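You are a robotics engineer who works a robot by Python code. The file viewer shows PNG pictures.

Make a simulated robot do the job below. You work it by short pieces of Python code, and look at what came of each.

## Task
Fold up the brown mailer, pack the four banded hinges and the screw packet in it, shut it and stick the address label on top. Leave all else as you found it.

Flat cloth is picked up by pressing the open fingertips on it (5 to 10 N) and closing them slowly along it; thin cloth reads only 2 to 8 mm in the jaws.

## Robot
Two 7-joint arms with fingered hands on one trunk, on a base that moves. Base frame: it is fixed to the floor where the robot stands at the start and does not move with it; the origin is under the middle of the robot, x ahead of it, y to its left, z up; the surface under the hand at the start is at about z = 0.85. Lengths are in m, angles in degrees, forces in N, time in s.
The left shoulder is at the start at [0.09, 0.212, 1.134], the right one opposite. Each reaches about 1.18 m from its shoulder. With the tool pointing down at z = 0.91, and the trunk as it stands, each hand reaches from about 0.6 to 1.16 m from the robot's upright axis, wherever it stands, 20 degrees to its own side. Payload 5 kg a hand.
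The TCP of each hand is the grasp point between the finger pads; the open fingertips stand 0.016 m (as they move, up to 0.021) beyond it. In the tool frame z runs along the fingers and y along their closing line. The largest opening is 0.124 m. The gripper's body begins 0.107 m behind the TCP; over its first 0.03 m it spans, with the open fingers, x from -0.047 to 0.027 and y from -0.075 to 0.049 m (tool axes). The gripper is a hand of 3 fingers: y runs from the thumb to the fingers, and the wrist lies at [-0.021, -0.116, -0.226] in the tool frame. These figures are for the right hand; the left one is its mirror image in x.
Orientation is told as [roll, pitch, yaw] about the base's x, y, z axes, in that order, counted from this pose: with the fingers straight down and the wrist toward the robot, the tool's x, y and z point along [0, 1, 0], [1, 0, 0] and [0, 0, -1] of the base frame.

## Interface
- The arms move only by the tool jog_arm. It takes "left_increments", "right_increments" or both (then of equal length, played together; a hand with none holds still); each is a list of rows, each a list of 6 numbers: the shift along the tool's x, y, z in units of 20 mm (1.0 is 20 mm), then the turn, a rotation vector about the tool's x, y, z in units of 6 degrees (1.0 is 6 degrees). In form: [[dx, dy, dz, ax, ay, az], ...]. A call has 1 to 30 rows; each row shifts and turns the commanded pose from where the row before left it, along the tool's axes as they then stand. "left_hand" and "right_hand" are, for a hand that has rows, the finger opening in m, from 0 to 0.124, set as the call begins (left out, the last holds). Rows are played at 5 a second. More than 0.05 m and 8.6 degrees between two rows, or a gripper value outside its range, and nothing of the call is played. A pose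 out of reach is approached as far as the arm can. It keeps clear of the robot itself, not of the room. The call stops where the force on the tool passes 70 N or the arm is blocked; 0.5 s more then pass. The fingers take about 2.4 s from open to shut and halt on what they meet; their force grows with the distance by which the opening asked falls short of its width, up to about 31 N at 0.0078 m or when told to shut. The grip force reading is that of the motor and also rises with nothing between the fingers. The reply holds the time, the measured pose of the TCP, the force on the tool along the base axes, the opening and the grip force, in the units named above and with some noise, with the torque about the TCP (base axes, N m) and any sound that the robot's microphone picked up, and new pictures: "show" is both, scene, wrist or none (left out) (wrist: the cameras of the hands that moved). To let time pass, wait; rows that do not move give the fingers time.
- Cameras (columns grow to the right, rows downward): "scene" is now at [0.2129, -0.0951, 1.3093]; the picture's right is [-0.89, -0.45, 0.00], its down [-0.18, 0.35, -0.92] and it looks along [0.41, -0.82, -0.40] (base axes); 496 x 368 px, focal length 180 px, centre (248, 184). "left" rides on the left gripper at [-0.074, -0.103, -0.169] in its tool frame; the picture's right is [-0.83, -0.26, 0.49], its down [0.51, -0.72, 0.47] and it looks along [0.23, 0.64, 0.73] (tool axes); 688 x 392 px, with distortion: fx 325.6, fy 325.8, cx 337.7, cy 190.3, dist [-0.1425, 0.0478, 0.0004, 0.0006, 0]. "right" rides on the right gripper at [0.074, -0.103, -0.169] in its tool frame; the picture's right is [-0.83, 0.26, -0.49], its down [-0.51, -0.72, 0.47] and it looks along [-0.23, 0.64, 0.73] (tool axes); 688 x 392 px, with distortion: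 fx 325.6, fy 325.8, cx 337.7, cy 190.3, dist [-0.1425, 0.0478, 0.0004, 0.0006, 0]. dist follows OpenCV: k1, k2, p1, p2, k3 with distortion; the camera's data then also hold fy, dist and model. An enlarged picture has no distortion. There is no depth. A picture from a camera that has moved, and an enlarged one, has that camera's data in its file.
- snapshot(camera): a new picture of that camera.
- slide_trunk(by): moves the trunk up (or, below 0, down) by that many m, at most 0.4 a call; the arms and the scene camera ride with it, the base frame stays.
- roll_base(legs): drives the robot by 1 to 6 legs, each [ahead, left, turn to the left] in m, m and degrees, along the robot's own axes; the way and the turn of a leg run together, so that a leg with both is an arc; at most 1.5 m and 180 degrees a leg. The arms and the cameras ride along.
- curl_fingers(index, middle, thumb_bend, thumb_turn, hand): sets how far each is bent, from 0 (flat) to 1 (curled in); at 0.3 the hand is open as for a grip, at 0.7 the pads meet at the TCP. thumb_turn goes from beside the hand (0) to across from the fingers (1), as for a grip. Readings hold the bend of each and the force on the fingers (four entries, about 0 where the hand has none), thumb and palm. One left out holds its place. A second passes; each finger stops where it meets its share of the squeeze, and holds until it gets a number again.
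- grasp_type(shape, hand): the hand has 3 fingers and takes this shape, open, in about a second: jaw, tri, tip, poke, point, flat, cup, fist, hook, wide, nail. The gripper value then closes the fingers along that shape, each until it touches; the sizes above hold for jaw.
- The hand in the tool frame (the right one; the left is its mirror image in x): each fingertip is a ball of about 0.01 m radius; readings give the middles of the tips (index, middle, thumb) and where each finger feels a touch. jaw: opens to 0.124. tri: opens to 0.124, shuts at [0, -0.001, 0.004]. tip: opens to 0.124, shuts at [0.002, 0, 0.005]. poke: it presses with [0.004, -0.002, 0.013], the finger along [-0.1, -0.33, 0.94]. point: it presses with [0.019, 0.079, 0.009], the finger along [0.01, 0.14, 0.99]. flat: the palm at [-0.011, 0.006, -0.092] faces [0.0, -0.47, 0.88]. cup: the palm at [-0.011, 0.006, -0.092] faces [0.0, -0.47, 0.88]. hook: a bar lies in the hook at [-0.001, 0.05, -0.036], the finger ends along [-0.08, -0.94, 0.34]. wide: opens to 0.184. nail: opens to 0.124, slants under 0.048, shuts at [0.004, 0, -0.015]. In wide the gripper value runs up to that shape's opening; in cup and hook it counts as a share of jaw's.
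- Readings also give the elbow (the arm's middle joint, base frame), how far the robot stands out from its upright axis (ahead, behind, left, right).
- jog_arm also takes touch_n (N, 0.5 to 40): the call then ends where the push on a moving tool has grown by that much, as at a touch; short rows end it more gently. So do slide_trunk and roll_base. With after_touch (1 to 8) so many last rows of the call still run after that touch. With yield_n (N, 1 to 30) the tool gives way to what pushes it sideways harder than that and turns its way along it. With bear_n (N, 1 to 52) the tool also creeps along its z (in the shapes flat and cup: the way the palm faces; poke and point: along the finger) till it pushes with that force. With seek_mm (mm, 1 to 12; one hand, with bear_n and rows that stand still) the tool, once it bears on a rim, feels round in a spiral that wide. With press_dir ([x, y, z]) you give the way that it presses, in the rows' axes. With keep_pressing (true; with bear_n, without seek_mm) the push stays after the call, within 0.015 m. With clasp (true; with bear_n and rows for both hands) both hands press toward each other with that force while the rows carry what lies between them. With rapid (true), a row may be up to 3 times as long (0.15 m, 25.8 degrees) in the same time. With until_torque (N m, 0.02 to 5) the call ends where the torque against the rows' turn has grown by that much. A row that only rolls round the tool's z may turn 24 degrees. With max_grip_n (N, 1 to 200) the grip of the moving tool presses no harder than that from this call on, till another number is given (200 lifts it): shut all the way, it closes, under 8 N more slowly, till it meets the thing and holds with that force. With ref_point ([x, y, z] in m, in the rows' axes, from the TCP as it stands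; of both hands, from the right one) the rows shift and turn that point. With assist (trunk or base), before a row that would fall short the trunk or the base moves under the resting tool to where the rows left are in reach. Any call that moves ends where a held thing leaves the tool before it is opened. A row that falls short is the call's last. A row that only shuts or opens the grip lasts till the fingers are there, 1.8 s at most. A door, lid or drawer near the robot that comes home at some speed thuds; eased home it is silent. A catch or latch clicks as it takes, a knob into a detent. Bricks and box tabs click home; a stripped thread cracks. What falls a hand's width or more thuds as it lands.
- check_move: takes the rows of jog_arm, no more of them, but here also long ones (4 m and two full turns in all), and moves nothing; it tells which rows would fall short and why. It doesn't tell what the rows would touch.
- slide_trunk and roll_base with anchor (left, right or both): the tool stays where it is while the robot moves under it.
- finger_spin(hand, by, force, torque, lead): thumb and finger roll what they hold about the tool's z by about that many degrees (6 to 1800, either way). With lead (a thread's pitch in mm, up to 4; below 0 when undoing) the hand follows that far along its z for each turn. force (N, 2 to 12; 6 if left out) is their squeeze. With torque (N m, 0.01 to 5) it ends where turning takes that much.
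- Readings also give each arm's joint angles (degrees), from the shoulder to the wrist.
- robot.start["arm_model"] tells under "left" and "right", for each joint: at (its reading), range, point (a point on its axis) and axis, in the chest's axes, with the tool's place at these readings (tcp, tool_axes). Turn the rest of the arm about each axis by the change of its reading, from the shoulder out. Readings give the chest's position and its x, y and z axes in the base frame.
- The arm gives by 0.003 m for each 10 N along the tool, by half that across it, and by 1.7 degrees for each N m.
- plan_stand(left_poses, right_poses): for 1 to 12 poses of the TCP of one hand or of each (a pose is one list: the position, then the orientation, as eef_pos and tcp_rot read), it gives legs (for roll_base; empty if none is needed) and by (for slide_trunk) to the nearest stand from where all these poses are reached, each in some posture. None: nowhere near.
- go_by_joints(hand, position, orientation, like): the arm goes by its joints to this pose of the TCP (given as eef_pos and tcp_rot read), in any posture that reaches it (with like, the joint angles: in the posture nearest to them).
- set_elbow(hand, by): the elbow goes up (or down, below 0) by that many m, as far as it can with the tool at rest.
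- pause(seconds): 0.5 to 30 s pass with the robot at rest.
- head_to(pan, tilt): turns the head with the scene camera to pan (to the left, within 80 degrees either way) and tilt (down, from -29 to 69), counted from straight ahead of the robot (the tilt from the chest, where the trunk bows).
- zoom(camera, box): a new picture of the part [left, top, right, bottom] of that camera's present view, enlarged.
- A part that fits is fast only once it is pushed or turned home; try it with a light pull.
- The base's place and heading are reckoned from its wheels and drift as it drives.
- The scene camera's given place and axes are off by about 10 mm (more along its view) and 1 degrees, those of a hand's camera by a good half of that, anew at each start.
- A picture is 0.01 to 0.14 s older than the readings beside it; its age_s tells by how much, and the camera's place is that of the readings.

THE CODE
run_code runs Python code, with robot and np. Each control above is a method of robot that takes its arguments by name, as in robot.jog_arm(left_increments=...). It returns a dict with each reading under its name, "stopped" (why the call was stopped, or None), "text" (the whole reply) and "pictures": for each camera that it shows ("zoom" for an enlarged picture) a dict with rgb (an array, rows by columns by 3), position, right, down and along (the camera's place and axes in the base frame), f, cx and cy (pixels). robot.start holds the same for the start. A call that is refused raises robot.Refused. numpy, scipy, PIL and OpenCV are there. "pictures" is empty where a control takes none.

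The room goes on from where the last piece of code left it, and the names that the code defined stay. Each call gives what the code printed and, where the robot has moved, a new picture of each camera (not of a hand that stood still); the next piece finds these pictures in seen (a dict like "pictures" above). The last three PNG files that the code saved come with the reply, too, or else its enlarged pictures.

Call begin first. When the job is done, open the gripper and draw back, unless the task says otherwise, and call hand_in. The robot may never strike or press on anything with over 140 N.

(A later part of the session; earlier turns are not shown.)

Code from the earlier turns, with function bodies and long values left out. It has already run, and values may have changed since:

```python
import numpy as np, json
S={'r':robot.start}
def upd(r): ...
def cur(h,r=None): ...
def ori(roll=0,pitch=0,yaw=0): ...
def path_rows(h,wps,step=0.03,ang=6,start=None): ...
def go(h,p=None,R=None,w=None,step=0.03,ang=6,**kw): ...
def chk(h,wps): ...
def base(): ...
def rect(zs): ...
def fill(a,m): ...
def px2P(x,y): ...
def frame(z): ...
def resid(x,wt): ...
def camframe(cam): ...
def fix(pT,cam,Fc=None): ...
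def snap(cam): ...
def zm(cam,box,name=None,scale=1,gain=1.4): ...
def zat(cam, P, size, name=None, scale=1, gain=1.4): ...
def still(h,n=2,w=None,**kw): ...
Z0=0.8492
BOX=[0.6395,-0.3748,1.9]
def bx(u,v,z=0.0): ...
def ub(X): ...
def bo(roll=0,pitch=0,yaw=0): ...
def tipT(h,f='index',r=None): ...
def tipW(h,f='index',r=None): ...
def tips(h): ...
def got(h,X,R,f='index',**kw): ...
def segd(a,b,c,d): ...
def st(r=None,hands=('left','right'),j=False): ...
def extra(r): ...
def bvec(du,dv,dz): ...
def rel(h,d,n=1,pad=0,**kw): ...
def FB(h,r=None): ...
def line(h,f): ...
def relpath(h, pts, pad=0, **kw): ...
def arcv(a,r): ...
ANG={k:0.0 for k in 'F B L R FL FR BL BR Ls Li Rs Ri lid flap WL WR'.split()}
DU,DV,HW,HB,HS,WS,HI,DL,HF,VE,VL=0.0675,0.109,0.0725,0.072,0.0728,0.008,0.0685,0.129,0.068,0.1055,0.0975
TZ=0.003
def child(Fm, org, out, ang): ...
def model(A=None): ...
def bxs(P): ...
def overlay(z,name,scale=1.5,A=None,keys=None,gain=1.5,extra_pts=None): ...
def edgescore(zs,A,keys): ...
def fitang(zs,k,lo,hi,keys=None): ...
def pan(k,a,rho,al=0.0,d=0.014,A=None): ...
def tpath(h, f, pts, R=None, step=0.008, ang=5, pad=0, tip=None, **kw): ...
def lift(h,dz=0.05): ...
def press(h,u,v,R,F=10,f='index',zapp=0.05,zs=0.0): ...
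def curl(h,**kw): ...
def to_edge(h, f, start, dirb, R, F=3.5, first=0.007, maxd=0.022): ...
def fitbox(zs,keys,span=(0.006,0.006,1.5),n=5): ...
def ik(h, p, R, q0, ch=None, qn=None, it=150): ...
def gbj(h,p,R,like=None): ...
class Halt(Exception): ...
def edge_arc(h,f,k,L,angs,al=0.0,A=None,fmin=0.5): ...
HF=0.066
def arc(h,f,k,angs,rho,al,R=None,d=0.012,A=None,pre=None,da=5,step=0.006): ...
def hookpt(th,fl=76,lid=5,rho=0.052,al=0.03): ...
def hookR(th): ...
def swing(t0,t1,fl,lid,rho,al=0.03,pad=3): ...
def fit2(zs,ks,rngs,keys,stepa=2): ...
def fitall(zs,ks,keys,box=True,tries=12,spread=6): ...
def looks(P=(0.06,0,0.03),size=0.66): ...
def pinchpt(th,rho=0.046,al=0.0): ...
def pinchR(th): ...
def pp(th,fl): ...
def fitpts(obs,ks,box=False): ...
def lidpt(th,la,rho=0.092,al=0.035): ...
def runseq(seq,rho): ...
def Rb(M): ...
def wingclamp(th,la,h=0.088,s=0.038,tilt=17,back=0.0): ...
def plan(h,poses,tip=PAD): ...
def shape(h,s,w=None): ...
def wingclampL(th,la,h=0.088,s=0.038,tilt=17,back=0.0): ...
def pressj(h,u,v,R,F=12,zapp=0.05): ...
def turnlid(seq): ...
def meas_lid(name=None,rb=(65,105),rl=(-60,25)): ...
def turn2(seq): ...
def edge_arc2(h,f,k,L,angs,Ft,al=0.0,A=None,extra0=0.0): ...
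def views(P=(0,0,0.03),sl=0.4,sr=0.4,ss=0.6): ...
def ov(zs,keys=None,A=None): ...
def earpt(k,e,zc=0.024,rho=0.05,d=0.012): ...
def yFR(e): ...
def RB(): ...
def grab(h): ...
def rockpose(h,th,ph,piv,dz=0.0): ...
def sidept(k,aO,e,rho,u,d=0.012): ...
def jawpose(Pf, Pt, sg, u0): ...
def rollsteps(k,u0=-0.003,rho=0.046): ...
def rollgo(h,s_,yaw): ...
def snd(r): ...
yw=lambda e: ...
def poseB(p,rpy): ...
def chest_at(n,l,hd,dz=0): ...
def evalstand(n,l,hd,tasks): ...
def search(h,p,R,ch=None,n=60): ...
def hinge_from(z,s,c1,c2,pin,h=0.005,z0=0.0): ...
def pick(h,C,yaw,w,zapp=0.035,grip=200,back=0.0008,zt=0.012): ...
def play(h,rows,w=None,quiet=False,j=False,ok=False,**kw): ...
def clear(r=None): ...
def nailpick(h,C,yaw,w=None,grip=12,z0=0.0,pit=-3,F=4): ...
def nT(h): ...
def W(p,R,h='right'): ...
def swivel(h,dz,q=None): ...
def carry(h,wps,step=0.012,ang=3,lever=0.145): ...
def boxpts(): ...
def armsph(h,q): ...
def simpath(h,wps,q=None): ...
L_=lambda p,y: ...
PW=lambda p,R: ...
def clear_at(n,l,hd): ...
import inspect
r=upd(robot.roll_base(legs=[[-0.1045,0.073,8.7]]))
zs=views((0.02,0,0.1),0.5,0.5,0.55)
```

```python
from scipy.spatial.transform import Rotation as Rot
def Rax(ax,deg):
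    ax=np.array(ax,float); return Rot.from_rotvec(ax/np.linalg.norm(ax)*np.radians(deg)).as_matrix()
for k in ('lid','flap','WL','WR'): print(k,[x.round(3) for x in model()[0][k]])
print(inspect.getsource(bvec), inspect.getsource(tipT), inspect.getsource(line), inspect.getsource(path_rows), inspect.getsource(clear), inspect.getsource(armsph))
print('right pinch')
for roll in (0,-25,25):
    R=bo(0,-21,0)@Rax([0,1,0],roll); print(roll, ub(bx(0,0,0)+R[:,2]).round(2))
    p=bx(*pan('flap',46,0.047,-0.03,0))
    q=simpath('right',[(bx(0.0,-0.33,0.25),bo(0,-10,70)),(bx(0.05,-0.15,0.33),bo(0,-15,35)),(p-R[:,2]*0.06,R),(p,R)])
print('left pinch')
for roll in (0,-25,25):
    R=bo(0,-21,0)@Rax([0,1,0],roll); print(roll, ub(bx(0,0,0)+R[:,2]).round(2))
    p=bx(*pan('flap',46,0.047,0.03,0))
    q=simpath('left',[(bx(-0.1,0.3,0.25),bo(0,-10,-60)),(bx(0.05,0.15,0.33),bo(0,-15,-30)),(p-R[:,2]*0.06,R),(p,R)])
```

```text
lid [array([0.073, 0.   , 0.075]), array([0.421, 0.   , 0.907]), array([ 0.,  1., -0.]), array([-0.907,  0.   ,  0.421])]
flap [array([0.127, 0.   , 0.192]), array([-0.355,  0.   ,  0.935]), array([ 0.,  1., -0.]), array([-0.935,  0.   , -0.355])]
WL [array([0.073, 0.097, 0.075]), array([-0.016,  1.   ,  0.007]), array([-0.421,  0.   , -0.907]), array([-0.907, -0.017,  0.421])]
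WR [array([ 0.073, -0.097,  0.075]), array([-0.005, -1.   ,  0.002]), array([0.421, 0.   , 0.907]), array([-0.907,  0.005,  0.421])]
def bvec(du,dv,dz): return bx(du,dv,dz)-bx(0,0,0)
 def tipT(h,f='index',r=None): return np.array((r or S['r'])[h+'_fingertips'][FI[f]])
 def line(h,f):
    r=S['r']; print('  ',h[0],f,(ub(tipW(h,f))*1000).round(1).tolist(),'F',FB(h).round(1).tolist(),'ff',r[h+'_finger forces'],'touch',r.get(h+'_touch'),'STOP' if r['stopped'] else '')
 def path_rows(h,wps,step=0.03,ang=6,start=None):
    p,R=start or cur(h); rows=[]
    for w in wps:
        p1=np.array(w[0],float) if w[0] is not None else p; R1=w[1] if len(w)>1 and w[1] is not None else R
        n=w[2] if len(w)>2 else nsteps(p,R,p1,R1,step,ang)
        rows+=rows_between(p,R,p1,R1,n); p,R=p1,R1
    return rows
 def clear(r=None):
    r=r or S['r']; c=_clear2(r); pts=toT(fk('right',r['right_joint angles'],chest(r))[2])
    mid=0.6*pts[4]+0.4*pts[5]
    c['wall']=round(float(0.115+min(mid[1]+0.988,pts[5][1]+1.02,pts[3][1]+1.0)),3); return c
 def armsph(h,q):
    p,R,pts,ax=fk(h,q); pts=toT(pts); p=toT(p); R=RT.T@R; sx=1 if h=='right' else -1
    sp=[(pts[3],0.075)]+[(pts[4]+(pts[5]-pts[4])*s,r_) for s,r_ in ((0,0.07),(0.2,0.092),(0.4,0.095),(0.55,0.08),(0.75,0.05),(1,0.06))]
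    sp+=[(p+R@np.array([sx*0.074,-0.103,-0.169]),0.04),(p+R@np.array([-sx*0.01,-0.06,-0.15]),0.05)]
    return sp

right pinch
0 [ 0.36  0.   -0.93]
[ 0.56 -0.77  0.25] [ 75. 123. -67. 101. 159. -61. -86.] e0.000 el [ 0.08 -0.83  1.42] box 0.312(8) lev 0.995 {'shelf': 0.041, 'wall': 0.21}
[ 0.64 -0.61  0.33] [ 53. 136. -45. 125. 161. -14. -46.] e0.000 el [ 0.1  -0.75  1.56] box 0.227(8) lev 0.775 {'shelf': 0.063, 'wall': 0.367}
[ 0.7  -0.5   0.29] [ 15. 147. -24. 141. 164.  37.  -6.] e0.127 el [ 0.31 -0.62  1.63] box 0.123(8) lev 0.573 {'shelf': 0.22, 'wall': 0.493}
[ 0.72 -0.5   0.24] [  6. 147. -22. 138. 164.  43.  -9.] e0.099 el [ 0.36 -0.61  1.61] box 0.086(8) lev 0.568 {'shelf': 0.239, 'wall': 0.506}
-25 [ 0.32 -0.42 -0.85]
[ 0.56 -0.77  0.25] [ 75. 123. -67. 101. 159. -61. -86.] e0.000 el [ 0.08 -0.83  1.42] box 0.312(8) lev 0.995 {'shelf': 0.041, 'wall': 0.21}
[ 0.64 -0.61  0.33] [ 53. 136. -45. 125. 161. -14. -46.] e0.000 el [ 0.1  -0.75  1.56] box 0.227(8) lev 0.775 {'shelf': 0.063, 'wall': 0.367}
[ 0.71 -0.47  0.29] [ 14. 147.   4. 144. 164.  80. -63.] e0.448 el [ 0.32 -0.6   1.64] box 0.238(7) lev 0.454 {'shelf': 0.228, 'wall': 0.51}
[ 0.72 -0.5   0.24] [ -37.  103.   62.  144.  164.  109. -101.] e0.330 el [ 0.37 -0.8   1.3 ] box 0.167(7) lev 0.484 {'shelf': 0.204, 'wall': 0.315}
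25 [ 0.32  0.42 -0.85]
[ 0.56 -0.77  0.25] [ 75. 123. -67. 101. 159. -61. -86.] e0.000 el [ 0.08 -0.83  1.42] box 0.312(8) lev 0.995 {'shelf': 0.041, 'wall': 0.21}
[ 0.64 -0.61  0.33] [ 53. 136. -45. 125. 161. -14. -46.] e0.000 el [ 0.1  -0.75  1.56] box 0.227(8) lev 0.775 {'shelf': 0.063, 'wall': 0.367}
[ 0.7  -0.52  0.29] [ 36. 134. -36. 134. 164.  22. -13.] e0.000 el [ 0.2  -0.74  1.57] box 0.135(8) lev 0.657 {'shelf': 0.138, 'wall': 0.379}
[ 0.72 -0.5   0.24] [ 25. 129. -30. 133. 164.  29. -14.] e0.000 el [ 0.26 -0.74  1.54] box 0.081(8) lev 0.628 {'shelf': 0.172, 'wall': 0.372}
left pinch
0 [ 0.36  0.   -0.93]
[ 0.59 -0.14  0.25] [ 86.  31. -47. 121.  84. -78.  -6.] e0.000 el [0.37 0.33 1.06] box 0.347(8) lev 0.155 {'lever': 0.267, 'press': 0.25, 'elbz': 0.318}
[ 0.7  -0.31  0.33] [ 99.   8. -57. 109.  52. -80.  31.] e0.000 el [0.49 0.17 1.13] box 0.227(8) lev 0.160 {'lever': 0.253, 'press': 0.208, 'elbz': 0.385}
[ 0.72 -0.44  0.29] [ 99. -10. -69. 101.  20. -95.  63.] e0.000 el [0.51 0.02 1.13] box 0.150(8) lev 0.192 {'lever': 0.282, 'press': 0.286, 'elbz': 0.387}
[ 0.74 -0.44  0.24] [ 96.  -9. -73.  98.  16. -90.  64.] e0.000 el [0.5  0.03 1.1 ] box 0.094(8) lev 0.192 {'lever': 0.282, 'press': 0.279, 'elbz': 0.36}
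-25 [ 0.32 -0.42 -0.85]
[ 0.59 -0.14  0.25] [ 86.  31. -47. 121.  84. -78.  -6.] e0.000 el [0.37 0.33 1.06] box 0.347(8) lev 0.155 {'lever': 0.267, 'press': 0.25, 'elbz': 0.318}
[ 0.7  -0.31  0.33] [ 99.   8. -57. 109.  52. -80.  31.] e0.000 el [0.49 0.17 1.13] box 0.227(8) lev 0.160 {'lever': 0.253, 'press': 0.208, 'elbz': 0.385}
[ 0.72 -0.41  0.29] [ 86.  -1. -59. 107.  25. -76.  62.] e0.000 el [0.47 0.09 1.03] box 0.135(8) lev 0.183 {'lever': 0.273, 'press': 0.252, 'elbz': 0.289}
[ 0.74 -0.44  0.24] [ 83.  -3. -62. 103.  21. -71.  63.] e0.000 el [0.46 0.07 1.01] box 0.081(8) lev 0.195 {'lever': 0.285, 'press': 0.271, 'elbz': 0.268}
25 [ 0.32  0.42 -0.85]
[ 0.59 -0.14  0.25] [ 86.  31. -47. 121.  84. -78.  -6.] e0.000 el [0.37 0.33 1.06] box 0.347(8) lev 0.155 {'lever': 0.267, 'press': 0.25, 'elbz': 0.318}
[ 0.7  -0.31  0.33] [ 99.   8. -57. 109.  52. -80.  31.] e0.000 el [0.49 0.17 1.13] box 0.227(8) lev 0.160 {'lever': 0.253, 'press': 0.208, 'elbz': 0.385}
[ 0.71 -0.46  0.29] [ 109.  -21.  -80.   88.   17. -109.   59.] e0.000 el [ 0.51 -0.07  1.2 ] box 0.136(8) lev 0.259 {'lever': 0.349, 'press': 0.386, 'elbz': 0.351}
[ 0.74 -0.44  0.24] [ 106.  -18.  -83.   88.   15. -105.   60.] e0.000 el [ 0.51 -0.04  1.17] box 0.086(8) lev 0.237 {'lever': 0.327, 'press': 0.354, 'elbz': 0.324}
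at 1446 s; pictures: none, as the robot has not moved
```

```python
TPL=np.array([-0.019,0.079,0.005]); TPR=np.array([0.019,0.079,0.005])
print('right wall pinch')
for pit in (0,-10):
    R=bo(0,pit,90)
    q=simpath('right',[(bx(-0.02,-0.25,0.13),R),(bx(-0.02,-0.104,0.12),R),(bx(-0.02,-0.104,0.06),R)])
for pit in (-30,-45):
    print('left sweep',pit); R=bo(0,pit,-90)
    q=simpath('left',[(bx(-0.05,0.27,0.16)-R@TPL,R),(bx(0.125,0.22,0.14)-R@TPL,R)]+[(bx(*pan('WL',a,0.05,-0.078))-R@TPL,R) for a in (0,50,95)]+[(bx(-0.03,0.105,0.10)-R@TPL,R)])
for pit in (-30,-45):
    print('right sweep',pit); R=bo(0,pit,90)
    q=simpath('right',[(bx(-0.0,-0.22,0.14)-R@TPR,R),(bx(0.125,-0.2,0.14)-R@TPR,R)]+[(bx(*pan('WR',a,0.05,0.078))-R@TPR,R) for a in (0,50,95)]+[(bx(0.03,-0.105,0.17)-R@TPR,R),(bx(-0.03,-0.105,0.10)-R@TPR,R)])
print(S['r']['chest'] if 'chest' in S['r'] else [k for k in S['r']])
```

```text
right wall pinch
[ 0.55 -0.69  0.13] [ 68. 114. -65. 109. 143. -58. -89.] e0.000 el [ 0.15 -0.84  1.38] box 0.175(8) lev 0.889 {'shelf': 0.105, 'wall': 0.267}
[ 0.58 -0.55  0.12] [ 60. 106. -52. 119. 130. -48. -68.] e0.000 el [ 0.21 -0.85  1.35] box 0.090(8) lev 0.742 {'shelf': 0.134, 'wall': 0.27}
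[ 0.58 -0.55  0.06] [ 58. 103. -56. 118. 128. -44. -70.] e0.000 el [ 0.22 -0.85  1.33] box 0.082(8) lev 0.741 {'shelf': 0.142, 'wall': 0.268}
[ 0.55 -0.69  0.13] [  70.  113.  -70.  105.  155.  -61. -100.] e0.000 el [ 0.14 -0.84  1.37] box 0.187(8) lev 0.914 {'shelf': 0.102, 'wall': 0.244}
[ 0.58 -0.55  0.12] [ 65. 107. -60. 117. 146. -47. -83.] e0.000 el [ 0.19 -0.85  1.35] box 0.104(8) lev 0.767 {'shelf': 0.127, 'wall': 0.267}
[ 0.58 -0.55  0.06] [ 64. 103. -65. 115. 145. -43. -88.] e0.000 el [ 0.21 -0.85  1.32] box 0.079(8) lev 0.766 {'shelf': 0.136, 'wall': 0.266}
left sweep -30
[ 0.66 -0.11  0.12] [ 76.  25. -46.  91. 113. -81. -64.] e0.000 el [0.35 0.29 0.98] box 0.290(8) lev 0.015 {'lever': 0.086, 'press': 0.113, 'elbz': 0.242}
[ 0.82 -0.19  0.1 ] [ 88.   5. -49.  53. 111. -85. -78.] e0.000 el [0.47 0.14 1.05] box 0.213(8) lev 0.000 {'lever': 0.119, 'press': 0.162, 'elbz': 0.308}
[ 0.8  -0.26  0.1 ] [ 87.   2. -51.  58. 109. -80. -74.] e0.000 el [0.46 0.12 1.03] box 0.141(8) lev 0.046 {'lever': 0.167, 'press': 0.199, 'elbz': 0.294}
[ 0.76 -0.26  0.12] [ 84.   6. -51.  70. 108. -78. -67.] e0.000 el [0.45 0.15 1.02] box 0.136(8) lev 0.047 {'lever': 0.167, 'press': 0.19, 'elbz': 0.275}
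[ 0.74 -0.29  0.13] [ 83.   7. -52.  75. 107. -75. -63.] e0.000 el [0.44 0.15 1.01] box 0.110(8) lev 0.066 {'lever': 0.188, 'press': 0.204, 'elbz': 0.267}
[ 0.65 -0.28  0.06] [ 73.  14. -54.  90. 104. -70. -61.] e0.000 el [0.38 0.2  0.95] box 0.126(8) lev 0.084 {'lever': 0.205, 'press': 0.217, 'elbz': 0.207}
left sweep -45
[ 0.66 -0.12  0.11] [ 69.  23. -42.  86. 123. -80. -72.] e0.000 el [0.33 0.27 0.94] box 0.291(8) lev -0.002 {'lever': 0.067, 'press': 0.105, 'elbz': 0.2}
[ 0.82 -0.21  0.09] [ 85.   2. -45.  45. 120. -87. -87.] e0.000 el [0.46 0.12 1.02] box 0.220(8) lev -0.000 {'lever': 0.118, 'press': 0.169, 'elbz': 0.281}
[ 0.8  -0.28  0.09] [ 82.   0. -47.  52. 118. -81. -83.] e0.000 el [0.45 0.1  1.  ] box 0.148(8) lev 0.049 {'lever': 0.167, 'press': 0.209, 'elbz': 0.262}
[ 0.76 -0.27  0.11] [ 78.   5. -47.  65. 118. -77. -77.] e0.000 el [0.43 0.13 0.98] box 0.137(8) lev 0.046 {'lever': 0.165, 'press': 0.2, 'elbz': 0.236}
[ 0.73 -0.3   0.11] [ 77.   5. -48.  71. 116. -73. -73.] e0.000 el [0.42 0.13 0.96] box 0.107(8) lev 0.069 {'lever': 0.187, 'press': 0.217, 'elbz': 0.224}
[ 0.65 -0.29  0.05] [ 66.  12. -50.  85. 114. -69. -73.] e0.000 el [0.34 0.18 0.9 ] box 0.131(8) lev 0.087 {'lever': 0.201, 'press': 0.229, 'elbz': 0.165}
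right sweep -30
[ 0.58 -0.74  0.1 ] [ 107.  105. -104.   85.  164.  -78. -109.] e0.002 el [ 0.16 -0.86  1.26] box 0.224(8) lev 0.996 {'shelf': 0.11, 'wall': 0.174}
[ 0.71 -0.74  0.1 ] [ 106.   89. -102.   66.  164.  -83. -109.] e0.022 el [ 0.29 -0.84  1.24] box 0.195(8) lev 0.992 {'shelf': 0.169, 'wall': 0.177}
[ 0.71 -0.69  0.1 ] [ 107.   90. -102.   74.  164.  -76. -106.] e0.015 el [ 0.28 -0.84  1.24] box 0.142(8) lev 0.938 {'shelf': 0.166, 'wall': 0.21}
[ 0.68 -0.68  0.12] [ 108.   96. -101.   83.  164.  -73. -103.] e0.000 el [ 0.23 -0.85  1.25] box 0.136(8) lev 0.924 {'shelf': 0.146, 'wall': 0.214}
[ 0.66 -0.64  0.13] [ 109.   98. -100.   90.  163.  -68. -100.] e0.000 el [ 0.22 -0.85  1.25] box 0.111(8) lev 0.888 {'shelf': 0.138, 'wall': 0.235}
[ 0.64 -0.63  0.13] [ 109.  101. -100.   95.  162.  -67. -100.] e0.000 el [ 0.19 -0.86  1.25] box 0.117(8) lev 0.884 {'shelf': 0.125, 'wall': 0.238}
[ 0.58 -0.62  0.06] [ 107.  104. -109.  100.  164.  -62. -109.] e0.000 el [ 0.16 -0.86  1.25] box 0.126(8) lev 0.880 {'shelf': 0.111, 'wall': 0.245}
right sweep -45
[ 0.59 -0.73  0.09] [ 152.  109. -140.   78.  164.  -88. -107.] e0.001 el [ 0.15 -0.85  1.15] box 0.226(8) lev 1.006 {'shelf': 0.107, 'wall': 0.167}
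[ 0.71 -0.73  0.09] [  77.   84.  -79.   56.  164.  -93. -116.] e0.133 el [ 0.31 -0.83  1.2 ] box 0.223(8) lev 1.009 {'shelf': 0.181, 'wall': 0.148}
[ 0.72 -0.68  0.09] [  23.   78.  -10.   67.  164.  -84. -106.] e0.027 el [ 0.27 -0.83  1.14] box 0.149(8) lev 0.949 {'shelf': 0.165, 'wall': 0.205}
[ 0.68 -0.67  0.11] [  -2.   76.   17.   77.  164.  -81. -103.] e0.000 el [ 0.23 -0.84  1.14] box 0.137(8) lev 0.934 {'shelf': 0.143, 'wall': 0.21}
[ 0.67 -0.63  0.11] [  -8.   74.   25.   85.  162.  -76. -100.] e0.000 el [ 0.21 -0.84  1.14] box 0.107(8) lev 0.898 {'shelf': 0.134, 'wall': 0.23}
[ 0.64 -0.62  0.12] [-14.  70.  33.  90. 159. -76. -97.] e0.000 el [ 0.17 -0.84  1.12] box 0.112(8) lev 0.893 {'shelf': 0.118, 'wall': 0.236}
[ 0.58 -0.61  0.05] [ -18.   63.   32.   94.  155.  -75. -101.] e0.000 el [ 0.12 -0.83  1.09] box 0.131(8) lev 0.889 {'shelf': 0.085, 'wall': 0.247}
['stopped', 'text', 't', 'left_eef_pos', 'left_tcp_rot', 'left_force', 'left_wrist_torque', 'left_grip_width', 'left_grip_force', 'left_shape', 'left_bend', 'left_finger forces', 'left_fingertips', 'left_joint angles', 'left_elbow', 'right_eef_pos', 'right_tcp_rot', 'right_force', 'right_wrist_torque', 'right_grip_width', 'right_grip_force', 'right_shape', 'right_bend', 'right_finger forces', 'right_fingertips', 'right_joint angles', 'right_elbow', 'trunk travel left (down, up)', 'robot x, y, heading', 'stands out', 'chest position', 'chest axes', 'head pan, tilt', 'pictures']
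at 1446 s; pictures: none, as the robot has not moved
```

```python
for h in ('left','right'): print(h,[j['range'] for j in robot.start['arm_model'][h]['joints']] if 'joints' in robot.start['arm_model'][h] else robot.start['arm_model'][h])
def LA(th): return th-ANG['B']   # lid direction from +u  -> model angle
def fp(th,phi,rho=0.047,al=0.0,d=0.0): return pan('flap',phi,rho,al,d,{'lid':LA(th)})
print('left pinch+crease')
for roll in (0,-20):
    Rp=lambda pit: bo(0,pit,0)@Rax([0,1,0],roll)
    wp=[(bx(-0.1,0.3,0.25),bo(0,-10,-60)),(bx(0.0,0.15,0.31),bo(0,-20,-30)),(bx(*fp(65,46,0.11,0.01)),Rp(-28)),(bx(*fp(65,46,0.047,0.01)),Rp(-28)),(bx(*fp(60,75,0.047,0.01)),Rp(-43)),(bx(*fp(58,100,0.047,0.01)),Rp(-58)),(bx(*fp(85,63,0.047,0.01)),Rp(-52)),(bx(*fp(66,63,0.11,0.01)),Rp(-40))]
    simpath('left',wp); print()
print('right sweep, lid 85')
A={'lid':LA(85)}
for pit,yaw,lean in ((-10,90,15),(-10,75,15),(-15,60,20),(0,70,15),(-20,75,10)):
    R=Rax(bvec(0,1,0),lean)@bo(0,pit,yaw); print(pit,yaw,lean,'finger dir',ub(bx(0,0,0)+R@np.array([0.01,0.14,0.99])).round(2))
    q=simpath('right',[(bx(0.11,-0.2,0.15)-R@TPR,R)]+[(bx(*pan('WR',a,0.05,0.075,A=A))-R@TPR,R) for a in (0,95)]+[(bx(-0.03,-0.105,0.10)-R@TPR,R)])
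```

```text
left {'at': [106.37, 18.61, -46.27, 106.49, 41.52, -115.17, 55.65], 'range': [[-66.0, 170.0], [-23.0, 147.0], [-147.0, 147.0], [2.0, 144.0], [-164.0, 164.0], [-115.0, 115.0], [-172.0, 172.0]], 'point': [[0.02, 0.1279, 0.0], [0.02, 0.2117, 0.0], [0.1505, 0.2575, 0.0383], [0.4559, 0.3398, 0.1539], [0.4546, 0.2382, 0.2585], [0.3847, 0.0138, 0.4454], [0.4367, 0.0138, 0.4273]], 'axis': [[0.0, -1.0, 0.0], [-0.2818, 0.0, 0.9595], [-0.9093, -0.3192, -0.2671], [0.4153, -0.655, -0.6312], [0.2327, 0.7473, -0.6224], [-0.272, -0.5644, -0.7794], [-0.9441, -0.0004, 0.3298]], 'slides': [False, False, False, False, False, False, False], 'tcp': [0.6063, -0.0074, 0.3222], 'tool_axes': [[-0.0005, 1.0, -0.0001], [0.8315, 0.0004, 0.5555], [0.5555, 0.0002, -0.8315]]}
right {'at': [6.34, 73.43, 74.99, 127.15, 90.11, -101.91, 21.54], 'range': [[-66.0, 170.0], [-23.0, 147.0], [-147.0, 147.0], [2.0, 144.0], [-164.0, 164.0], [-115.0, 115.0], [-172.0, 172.0]], 'point': [[0.02, -0.128, 0.0], [0.02, -0.2117, 0.0], [0.0245, -0.3493, -0.0407], [0.0406, -0.6802, -0.1016], [0.0597, -0.6628, 0.0419], [0.0911, -0.5549, 0.3204], [0.143, -0.5549, 0.3023]], 'axis': [[0.0, -1.0, 0.0], [-0.9939, 0.0, -0.1105], [0.0315, -0.9585, -0.2835], [-0.9874, -0.0739, 0.14], [0.1046, 0.3592, 0.9274], [0.1207, -0.9302, 0.3467], [0.9443, -0.0001, -0.329]], 'slides': [False, False, False, False, False, False, False], 'tcp': [0.3127, -0.5336, 0.1974], 'tool_axes': [[0.0001, 1.0, -0.0001], [0.8311, 0.0, 0.5562], [0.5562, -0.0001, -0.8311]]}
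left pinch+crease
[ 0.59 -0.14  0.25] [ 86.  31. -47. 121.  84. -78.  -6.] e0.000 el [0.37 0.33 1.06] box 0.347(8) lev 0.155 {'lever': 0.267, 'press': 0.25, 'elbz': 0.318}
[ 0.65 -0.3   0.31] [ 93.  11. -56. 119.  45. -80.  35.] e0.000 el [0.46 0.2  1.08] box 0.243(8) lev 0.175 {'lever': 0.268, 'press': 0.208, 'elbz': 0.341}
[ 0.71 -0.46  0.29] [ 95. -12. -70. 102.   9. -94.  62.] e0.000 el [0.5 0.  1.1] box 0.151(8) lev 0.207 {'lever': 0.297, 'press': 0.3, 'elbz': 0.356}
[ 0.73 -0.46  0.24] [ 92. -10. -73.  99.   6. -89.  64.] e0.000 el [0.49 0.01 1.07] box 0.095(8) lev 0.207 {'lever': 0.297, 'press': 0.295, 'elbz': 0.329}
[ 0.73 -0.46  0.22] [ 89.  -7. -81. 103. -12. -84.  72.] e0.000 el [0.48 0.04 1.04] box 0.100(8) lev 0.198 {'lever': 0.288, 'press': 0.281, 'elbz': 0.302}
[ 0.72 -0.46  0.2 ] [ 87.  -5. -89. 103. -32. -80.  81.] e0.000 el [0.46 0.05 1.02] box 0.092(7) lev 0.199 {'lever': 0.289, 'press': 0.279, 'elbz': 0.277}
[ 0.67 -0.45  0.23] [ 87.  -5. -86. 112. -24. -88.  74.] e0.000 el [0.47 0.05 1.02] box 0.134(3) lev 0.198 {'lever': 0.288, 'press': 0.279, 'elbz': 0.279}
[ 0.68 -0.45  0.28] [ 90.  -9. -76. 111.  -7. -93.  65.] e0.000 el [0.48 0.02 1.05] box 0.165(8) lev 0.203 {'lever': 0.293, 'press': 0.288, 'elbz': 0.313}

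[ 0.59 -0.14  0.25] [ 86.  31. -47. 121.  84. -78.  -6.] e0.000 el [0.37 0.33 1.06] box 0.347(8) lev 0.155 {'lever': 0.267, 'press': 0.25, 'elbz': 0.318}
[ 0.65 -0.3   0.31] [ 93.  11. -56. 119.  45. -80.  35.] e0.000 el [0.46 0.2  1.08] box 0.243(8) lev 0.175 {'lever': 0.268, 'press': 0.208, 'elbz': 0.341}
[ 0.71 -0.46  0.29] [ 85.  -7. -62. 107.  13. -78.  62.] e0.000 el [0.47 0.04 1.02] box 0.139(8) lev 0.202 {'lever': 0.292, 'press': 0.284, 'elbz': 0.284}
[ 0.73 -0.46  0.24] [ 82.  -5. -65. 103.  10. -72.  63.] e0.000 el [0.45 0.05 1.  ] box 0.084(8) lev 0.207 {'lever': 0.297, 'press': 0.29, 'elbz': 0.258}
[ 0.73 -0.46  0.22] [ 76.  -2. -70. 107.  -9. -61.  67.] e0.000 el [0.42 0.07 0.96] box 0.090(8) lev 0.221 {'lever': 0.311, 'press': 0.3, 'elbz': 0.215}
[ 0.72 -0.46  0.2 ] [ 69.   0. -72. 106. -32. -49.  74.] e0.000 el [0.38 0.08 0.91] box 0.092(6) lev 0.261 {'lever': 0.351, 'press': 0.332, 'elbz': 0.167}
[ 0.67 -0.45  0.23] [ 70.   1. -72. 115. -22. -60.  68.] e0.000 el [0.39 0.08 0.92] box 0.143(8) lev 0.251 {'lever': 0.341, 'press': 0.322, 'elbz': 0.176}
[ 0.68 -0.45  0.28] [ 78.  -4. -66. 115.  -3. -72.  63.] e0.000 el [0.43 0.06 0.97] box 0.154(8) lev 0.217 {'lever': 0.307, 'press': 0.299, 'elbz': 0.228}

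right sweep, lid 85
-10 90 15 finger dir [-0.26  0.31 -0.92]
[ 0.69 -0.75  0.14] [ 70.  87. -50.  69. 139. -91. -80.] e0.000 el [ 0.3  -0.83  1.23] box 0.184(8) lev 0.958 {'shelf': 0.174, 'wall': 0.208}
[ 0.68 -0.69  0.13] [ 68.  89. -51.  78. 140. -84. -76.] e0.000 el [ 0.29 -0.84  1.24] box 0.135(8) lev 0.904 {'shelf': 0.169, 'wall': 0.239}
[ 0.63 -0.64  0.14] [ 65.  98. -54.  94. 146. -74. -76.] e0.000 el [ 0.24 -0.85  1.29] box 0.104(8) lev 0.855 {'shelf': 0.15, 'wall': 0.266}
[ 0.57 -0.63  0.09] [ 62. 102. -62. 101. 150. -65. -84.] e0.000 el [ 0.22 -0.85  1.32] box 0.095(8) lev 0.848 {'shelf': 0.139, 'wall': 0.266}
-10 75 15 finger dir [-0.18  0.3  -0.94]
[ 0.67 -0.75  0.14] [ 67.  97. -55.  81. 144. -74. -72.] e0.000 el [ 0.24 -0.85  1.29] box 0.184(8) lev 0.954 {'shelf': 0.15, 'wall': 0.208}
[ 0.66 -0.69  0.14] [ 67.  99. -55.  89. 144. -68. -68.] e0.000 el [ 0.24 -0.85  1.3 ] box 0.138(8) lev 0.899 {'shelf': 0.147, 'wall': 0.24}
[ 0.61 -0.64  0.15] [ 66. 106. -59. 103. 147. -59. -67.] e0.000 el [ 0.2  -0.85  1.34] box 0.125(8) lev 0.853 {'shelf': 0.129, 'wall': 0.267}
[ 0.55 -0.63  0.09] [ 66. 110. -68. 110. 150. -51. -75.] e0.000 el [ 0.17 -0.85  1.36] box 0.128(8) lev 0.848 {'shelf': 0.118, 'wall': 0.268}
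-15 60 20 finger dir [-0.14  0.34 -0.93]
[ 0.65 -0.74  0.14] [ 66. 105. -61.  90. 150. -60. -63.] e0.000 el [ 0.2  -0.85  1.33] box 0.185(8) lev 0.949 {'shelf': 0.131, 'wall': 0.214}
[ 0.64 -0.68  0.14] [ 65. 106. -60.  98. 149. -54. -58.] e0.000 el [ 0.2  -0.85  1.34] box 0.142(8) lev 0.895 {'shelf': 0.129, 'wall': 0.246}
[ 0.59 -0.63  0.15] [ 66. 113. -63. 111. 150. -46. -58.] e0.000 el [ 0.16 -0.84  1.38] box 0.143(8) lev 0.852 {'shelf': 0.111, 'wall': 0.273}
[ 0.53 -0.62  0.09] [ 68. 115. -74. 117. 153. -39. -65.] e0.000 el [ 0.14 -0.84  1.39] box 0.156(8) lev 0.848 {'shelf': 0.099, 'wall': 0.274}
0 70 15 finger dir [-0.22  0.13 -0.97]
[ 0.67 -0.75  0.16] [ 66.  97. -49.  85. 131. -76. -59.] e0.000 el [ 0.24 -0.85  1.29] box 0.178(8) lev 0.929 {'shelf': 0.151, 'wall': 0.229}
[ 0.66 -0.69  0.16] [ 66.  98. -49.  93. 130. -71. -53.] e0.000 el [ 0.24 -0.85  1.3 ] box 0.137(8) lev 0.875 {'shelf': 0.149, 'wall': 0.262}
[ 0.61 -0.64  0.16] [ 65. 106. -53. 106. 133. -62. -50.] e0.000 el [ 0.2  -0.85  1.34] box 0.130(8) lev 0.828 {'shelf': 0.131, 'wall': 0.267}
[ 0.55 -0.62  0.11] [ 65. 110. -62. 114. 135. -52. -55.] e0.000 el [ 0.18 -0.84  1.37] box 0.125(8) lev 0.824 {'shelf': 0.118, 'wall': 0.27}
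-20 75 10 finger dir [-0.04  0.46 -0.89]
[ 0.67 -0.74  0.13] [ 68. 100. -65.  82. 161. -67. -88.] e0.000 el [ 0.22 -0.85  1.3 ] box 0.189(8) lev 0.970 {'shelf': 0.141, 'wall': 0.194}
[ 0.66 -0.69  0.13] [ 68. 102. -65.  90. 160. -60. -85.] e0.000 el [ 0.22 -0.85  1.31] box 0.142(8) lev 0.916 {'shelf': 0.137, 'wall': 0.226}
[ 0.61 -0.64  0.13] [ 68. 108. -68. 104. 163. -52. -86.] e0.000 el [ 0.18 -0.85  1.35] box 0.131(8) lev 0.871 {'shelf': 0.119, 'wall': 0.258}
[ 0.55 -0.62  0.08] [ 75. 111. -82. 110. 164. -47. -93.] e0.000 el [ 0.15 -0.85  1.34] box 0.146(8) lev 0.867 {'shelf': 0.105, 'wall': 0.264}
at 1446 s; pictures: none, as the robot has not moved
```

```python
shape('left','jaw',0.045)
Rp=lambda pit,roll=-8: bo(0,pit,0)@Rax([0,1,0],roll)
carry('left',[(bx(-0.12,0.32,0.2),bo(0,-5,-65)),(bx(-0.1,0.29,0.26),bo(0,-10,-58)),(bx(0.0,0.15,0.31),bo(0,-20,-30)),(bx(*fp(65,46,0.11,0.01)),Rp(-28))],step=0.025,ang=5)
shape('right','point')
st(j=True); tips('left'); tips('right')
zs=views((0.1,0,0.2),0.3,0.4,0.5)
ov(zs,['F','B','lid','flap','WL','WR'])
```

```text
[ 0.573 -0.114  0.198] 0.046 0.0 None el [0.35 0.34 1.04] {'lever': 0.256, 'press': 0.243, 'shelf': 0.145, 'elbz': 0.305, 'wall': 0.258}
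[ 0.583 -0.146  0.26 ] 0.0459 0.0 None el [0.37 0.33 1.06] {'lever': 0.277, 'press': 0.252, 'shelf': 0.145, 'elbz': 0.322, 'wall': 0.258}
[ 0.651 -0.301  0.313] 0.0459 0.0 None el [0.46 0.19 1.08] {'lever': 0.269, 'press': 0.209, 'shelf': 0.144, 'elbz': 0.335, 'wall': 0.259}
[ 0.712 -0.457  0.295] 0.0459 0.0 None el [0.5  0.05 1.13] {'lever': 0.269, 'press': 0.265, 'shelf': 0.144, 'elbz': 0.386, 'wall': 0.259}
t=1461.4
  l p=[0.712, -0.4577, 1.1443] rpy=[-8.2, -27.9, -11.7] F=[0.3, 0.4, 0.8] w=0.0459 gf=0.1 el=[0.5, 0.05, 1.13] j=[99.0, -6.0, -73.0, 105.0, 16.0, -86.0, 71.0] ff=[0.0, 0.1, 0.0, 0.1, 0.0, 0.0]
  r p=[0.6622, -0.6999, 0.9665] rpy=[-0.1, -0.2, 78.4] F=[-0.1, 0.3, 0.7] w=0.0000 gf=0.1 el=[0.23, -0.85, 1.3] j=[67.0, 99.0, -56.0, 94.0, 134.0, -66.0, -83.0] ff=[0.1, 0.0, 0.0, 0.1, 0.0, 0.0]
  clear {'lever': 0.27, 'press': 0.267, 'shelf': 0.143, 'elbz': 0.386, 'wall': 0.258}
   left tips(box mm): [[118.6, 1.8, 306.5], [120.7, 26.0, 304.1], [59.5, 10.6, 276.3]] ff [0.0, 0.1, 0.0, 0.1, 0.0, 0.0] bend [0.55, 0.55, 0.55, 1.0]
   right tips(box mm): [[69.5, -159.7, 117.8], [102.1, -245.9, 186.2], [65.6, -199.4, 150.2]] ff [0.1, 0.0, 0.0, 0.1, 0.0, 0.0] bend [0.28, 1.0, 1.0, 0.86]
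at 1461 s; pictures: scene, right, left, a.png, b.png, c.png
```

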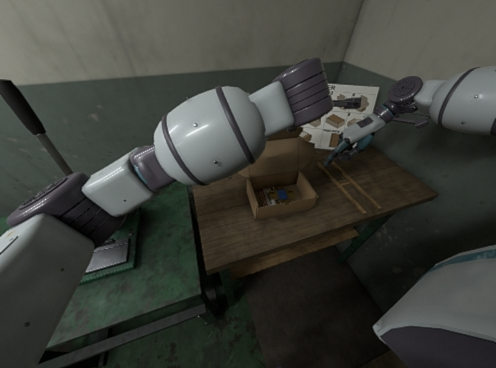

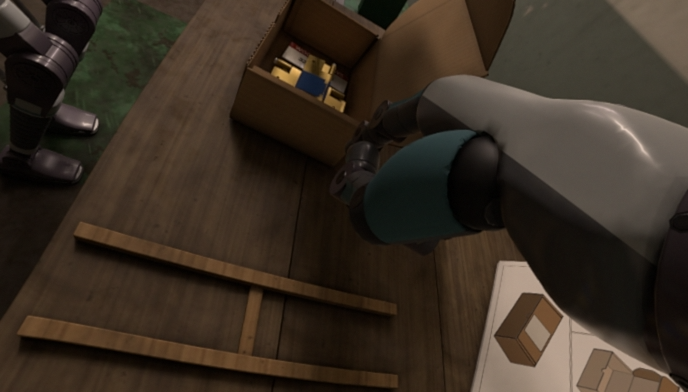

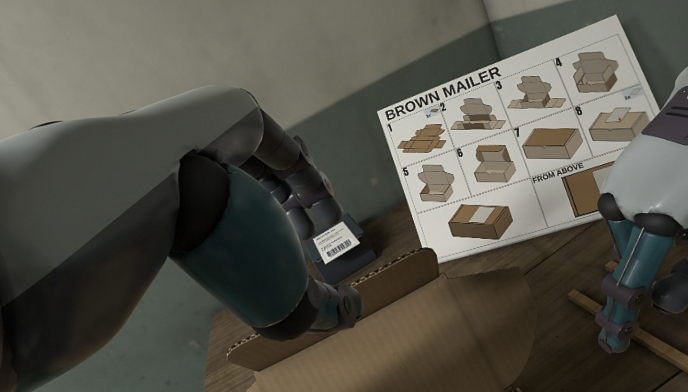

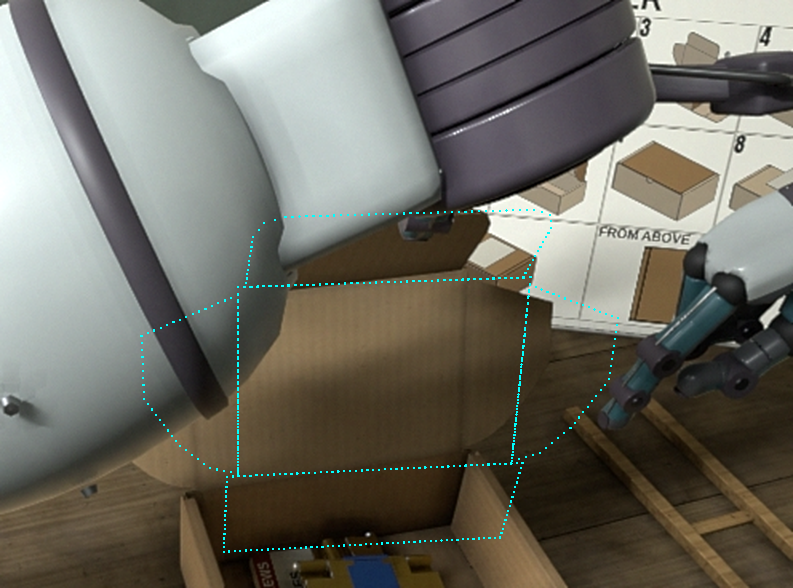

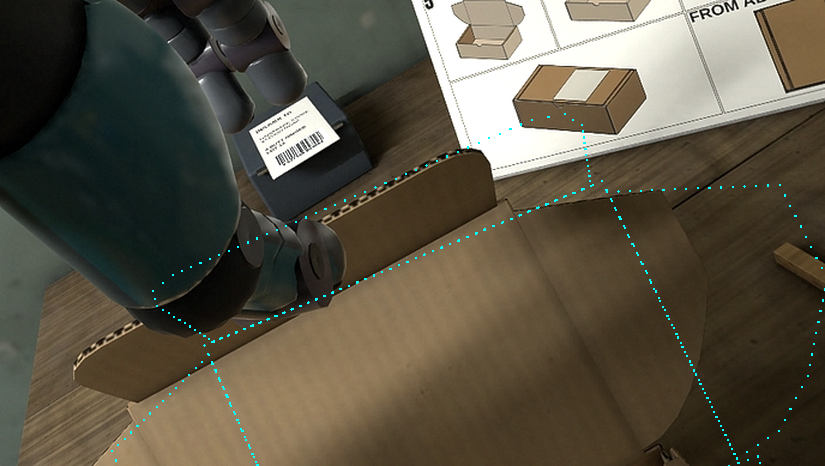

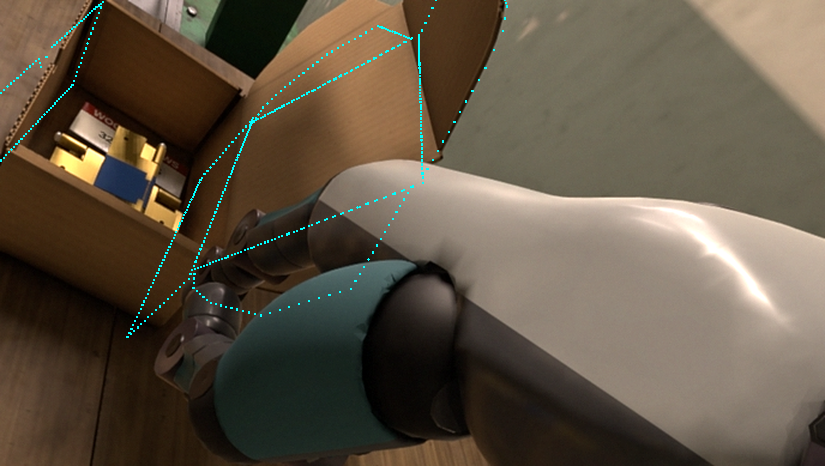

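```python
b=bx(0,0.032,0); BOX[0],BOX[1]=float(b[0]),float(b[1])
zs=views((0.03,0,0.1),0.5,0.5,0.55)
fitbox(zs,['F','B','L','R','Ls','Rs','lid','flap','WR'],span=(0.012,0.012,4.0),n=5)
fitang(zs,'lid',-30,-10,['lid','WR']); fitang(zs,'flap',35,55); fitang(zs,'WR',-15,15)
ov(zs,['F','B','L','R','Ls','Rs','lid','flap','WL','WR'])
```

```text
BOX [0.6295, -0.4322, -3.7]
lid -17.0
flap 41.5
WR -2.0
at 1461 s; pictures: a.png, b.png, c.png
```

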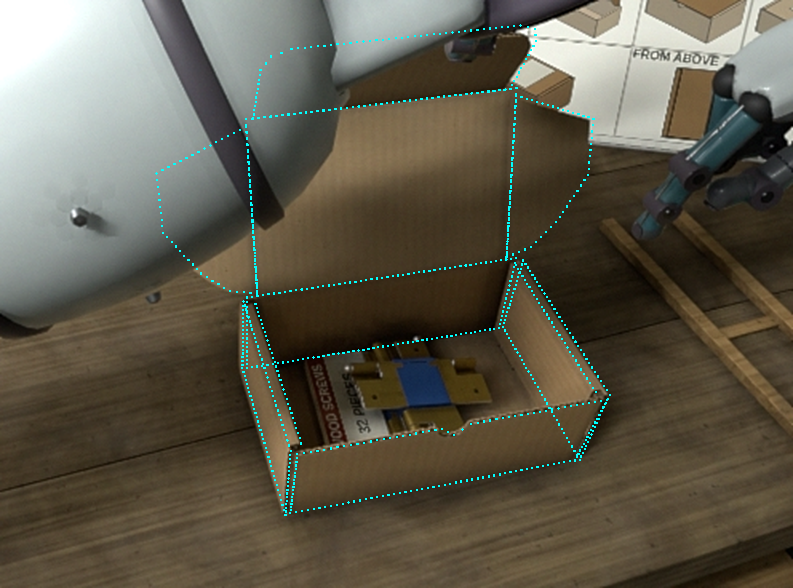

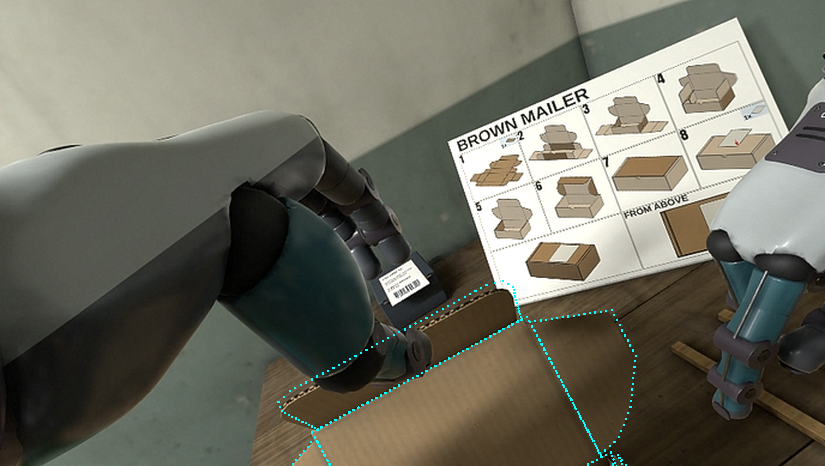

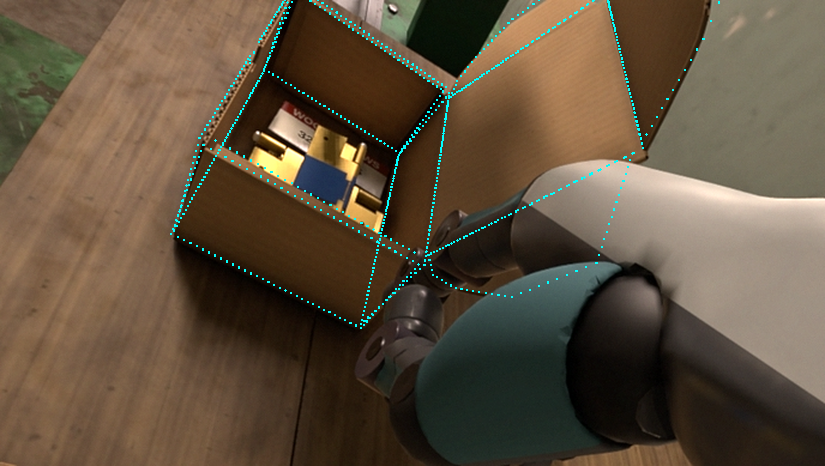

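```python
ANG.update({'lid':-18.5,'flap':47,'WR':0})
r=go('left',bx(*fp(67.5,47,0.10,0.0)),Rp(-28),step=0.015,ang=4,quiet=True)
r=go('left',bx(*fp(67.5,47,0.047,0.0)),Rp(-30),step=0.008,ang=4,touch_n=3); tips('left')
zs=[zat('scene',bx(0.08,0,0.2),0.4),zat('left',bx(0.1,0,0.23),0.25),zat('right',bx(0.1,0,0.22),0.35)]
ov(zs,['lid','flap','WL','WR'])
```

```text
t=1465.0
  l p=[0.7345, -0.4394, 1.0864] rpy=[-8.3, -30.1, -3.4] F=[-0.9, 0.1, -0.2] w=0.0459 gf=0.0
   left tips(box mm): [[134.9, -9.0, 249.8], [136.9, 15.2, 247.4], [76.9, -0.6, 217.3]] ff [0.1, 0.0, 0.0, 0.1, 0.0, 0.0] bend [0.55, 0.55, 0.55, 1.0]
at 1465 s; pictures: scene, left, a.png, b.png, c.png
```

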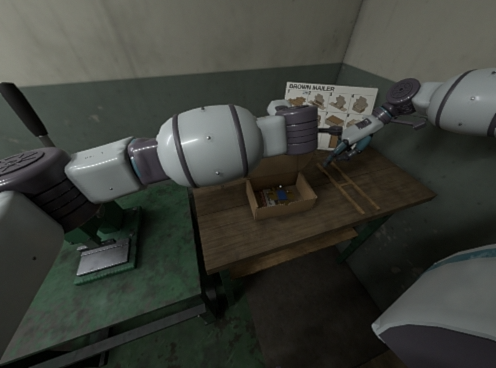

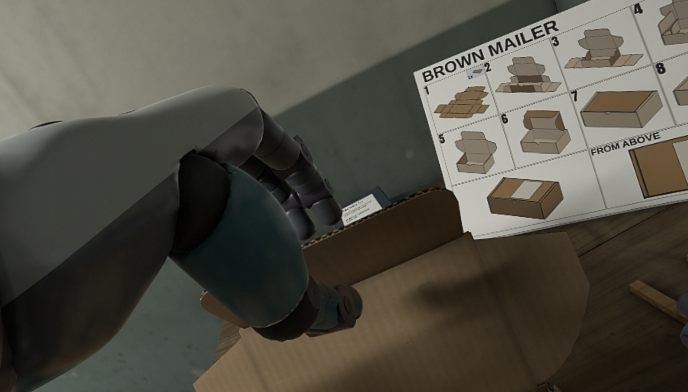

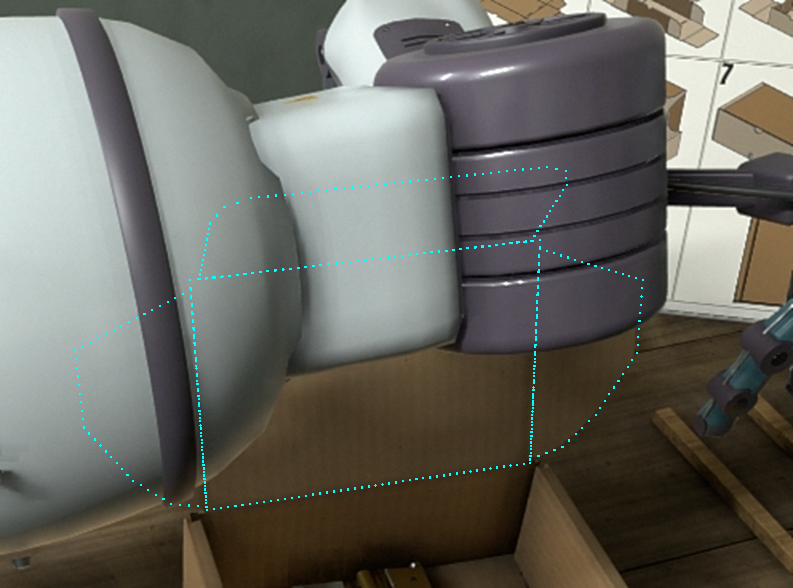

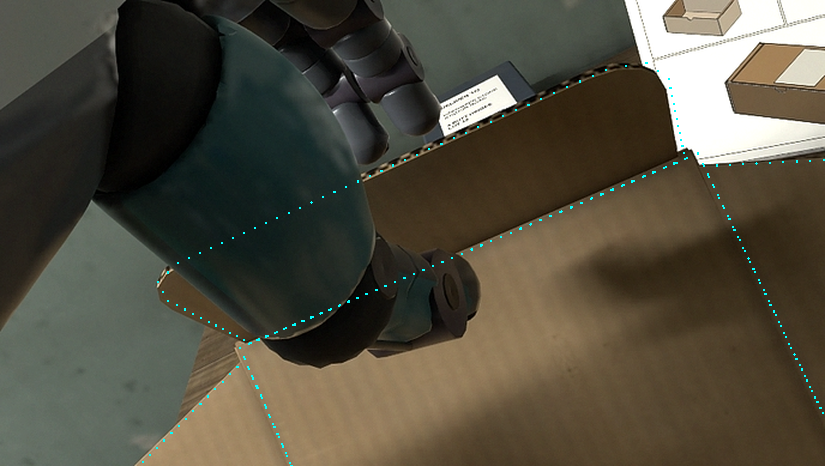

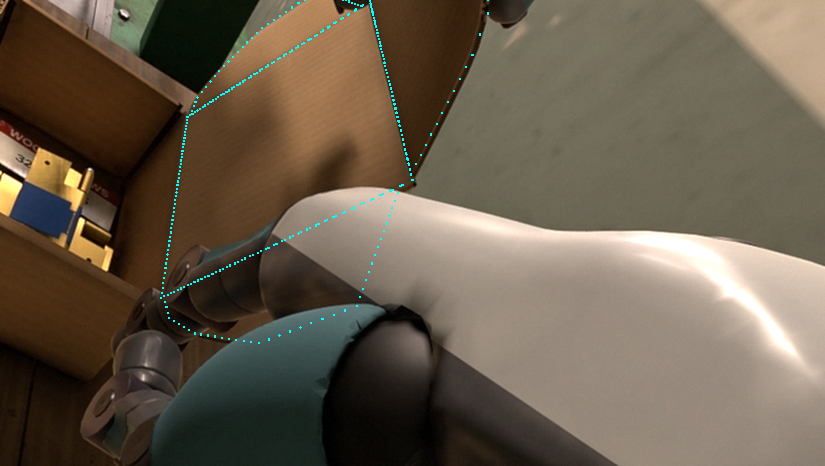

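```python
r=still('left',4,0.015,max_grip_n=15); r=still('left',6,0.0,max_grip_n=15); st(r,['left']); tips('left')
for th,phi,pit in ((65,60,-36),(62,75,-43)):
    r=go('left',bx(*fp(th,phi,0.047,0.0)),Rp(pit),step=0.004,ang=2,quiet=True); r=still('left',3); print(th,phi,r['left_grip_width'],FB('left').round(1),r['left_wrist_torque']); tips('left')
zs=[zat('scene',bx(0.03,0,0.1),0.5),zat('left',bx(0.1,0,0.18),0.35),zat('right',bx(0.06,0,0.16),0.45)]
ov(zs,['F','B','L','R','lid','flap','WL','WR'],{'lid':LA(62),'flap':75})
```

```text
t=1468.5
  l p=[0.7345, -0.4393, 1.0865] rpy=[-8.3, -30.1, -3.4] F=[0.3, -0.3, 0.8] w=0.0001 gf=14.7
   left tips(box mm): [[113.7, -9.0, 236.8], [115.2, 15.0, 234.1], [97.3, -0.5, 228.6]] ff [8.4, 5.1, 0.0, 0.0, 13.1, 0.0] bend [0.7, 0.7, 0.69, 1.0]
65 60 0.0001 [ 0.7 -1.1  2.6] [0.01, -0.04, 0.02]
   left tips(box mm): [[108.5, -10.9, 231.6], [110.3, 13.1, 229.3], [93.1, -2.3, 221.9]] ff [9.2, 5.9, 0.1, 0.0, 13.0, 0.0] bend [0.7, 0.7, 0.7, 1.0]
62 75 0.0001 [ 1.  -2.6  5.3] [-0.02, -0.15, 0.01]
   left tips(box mm): [[105.0, -7.0, 222.5], [107.7, 16.6, 221.5], [90.6, 1.4, 211.9]] ff [9.8, 7.9, 0.1, 0.0, 13.0, 0.1] bend [0.7, 0.7, 0.7, 1.0]
at 1472 s; pictures: scene, left, a.png, b.png, c.png
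```

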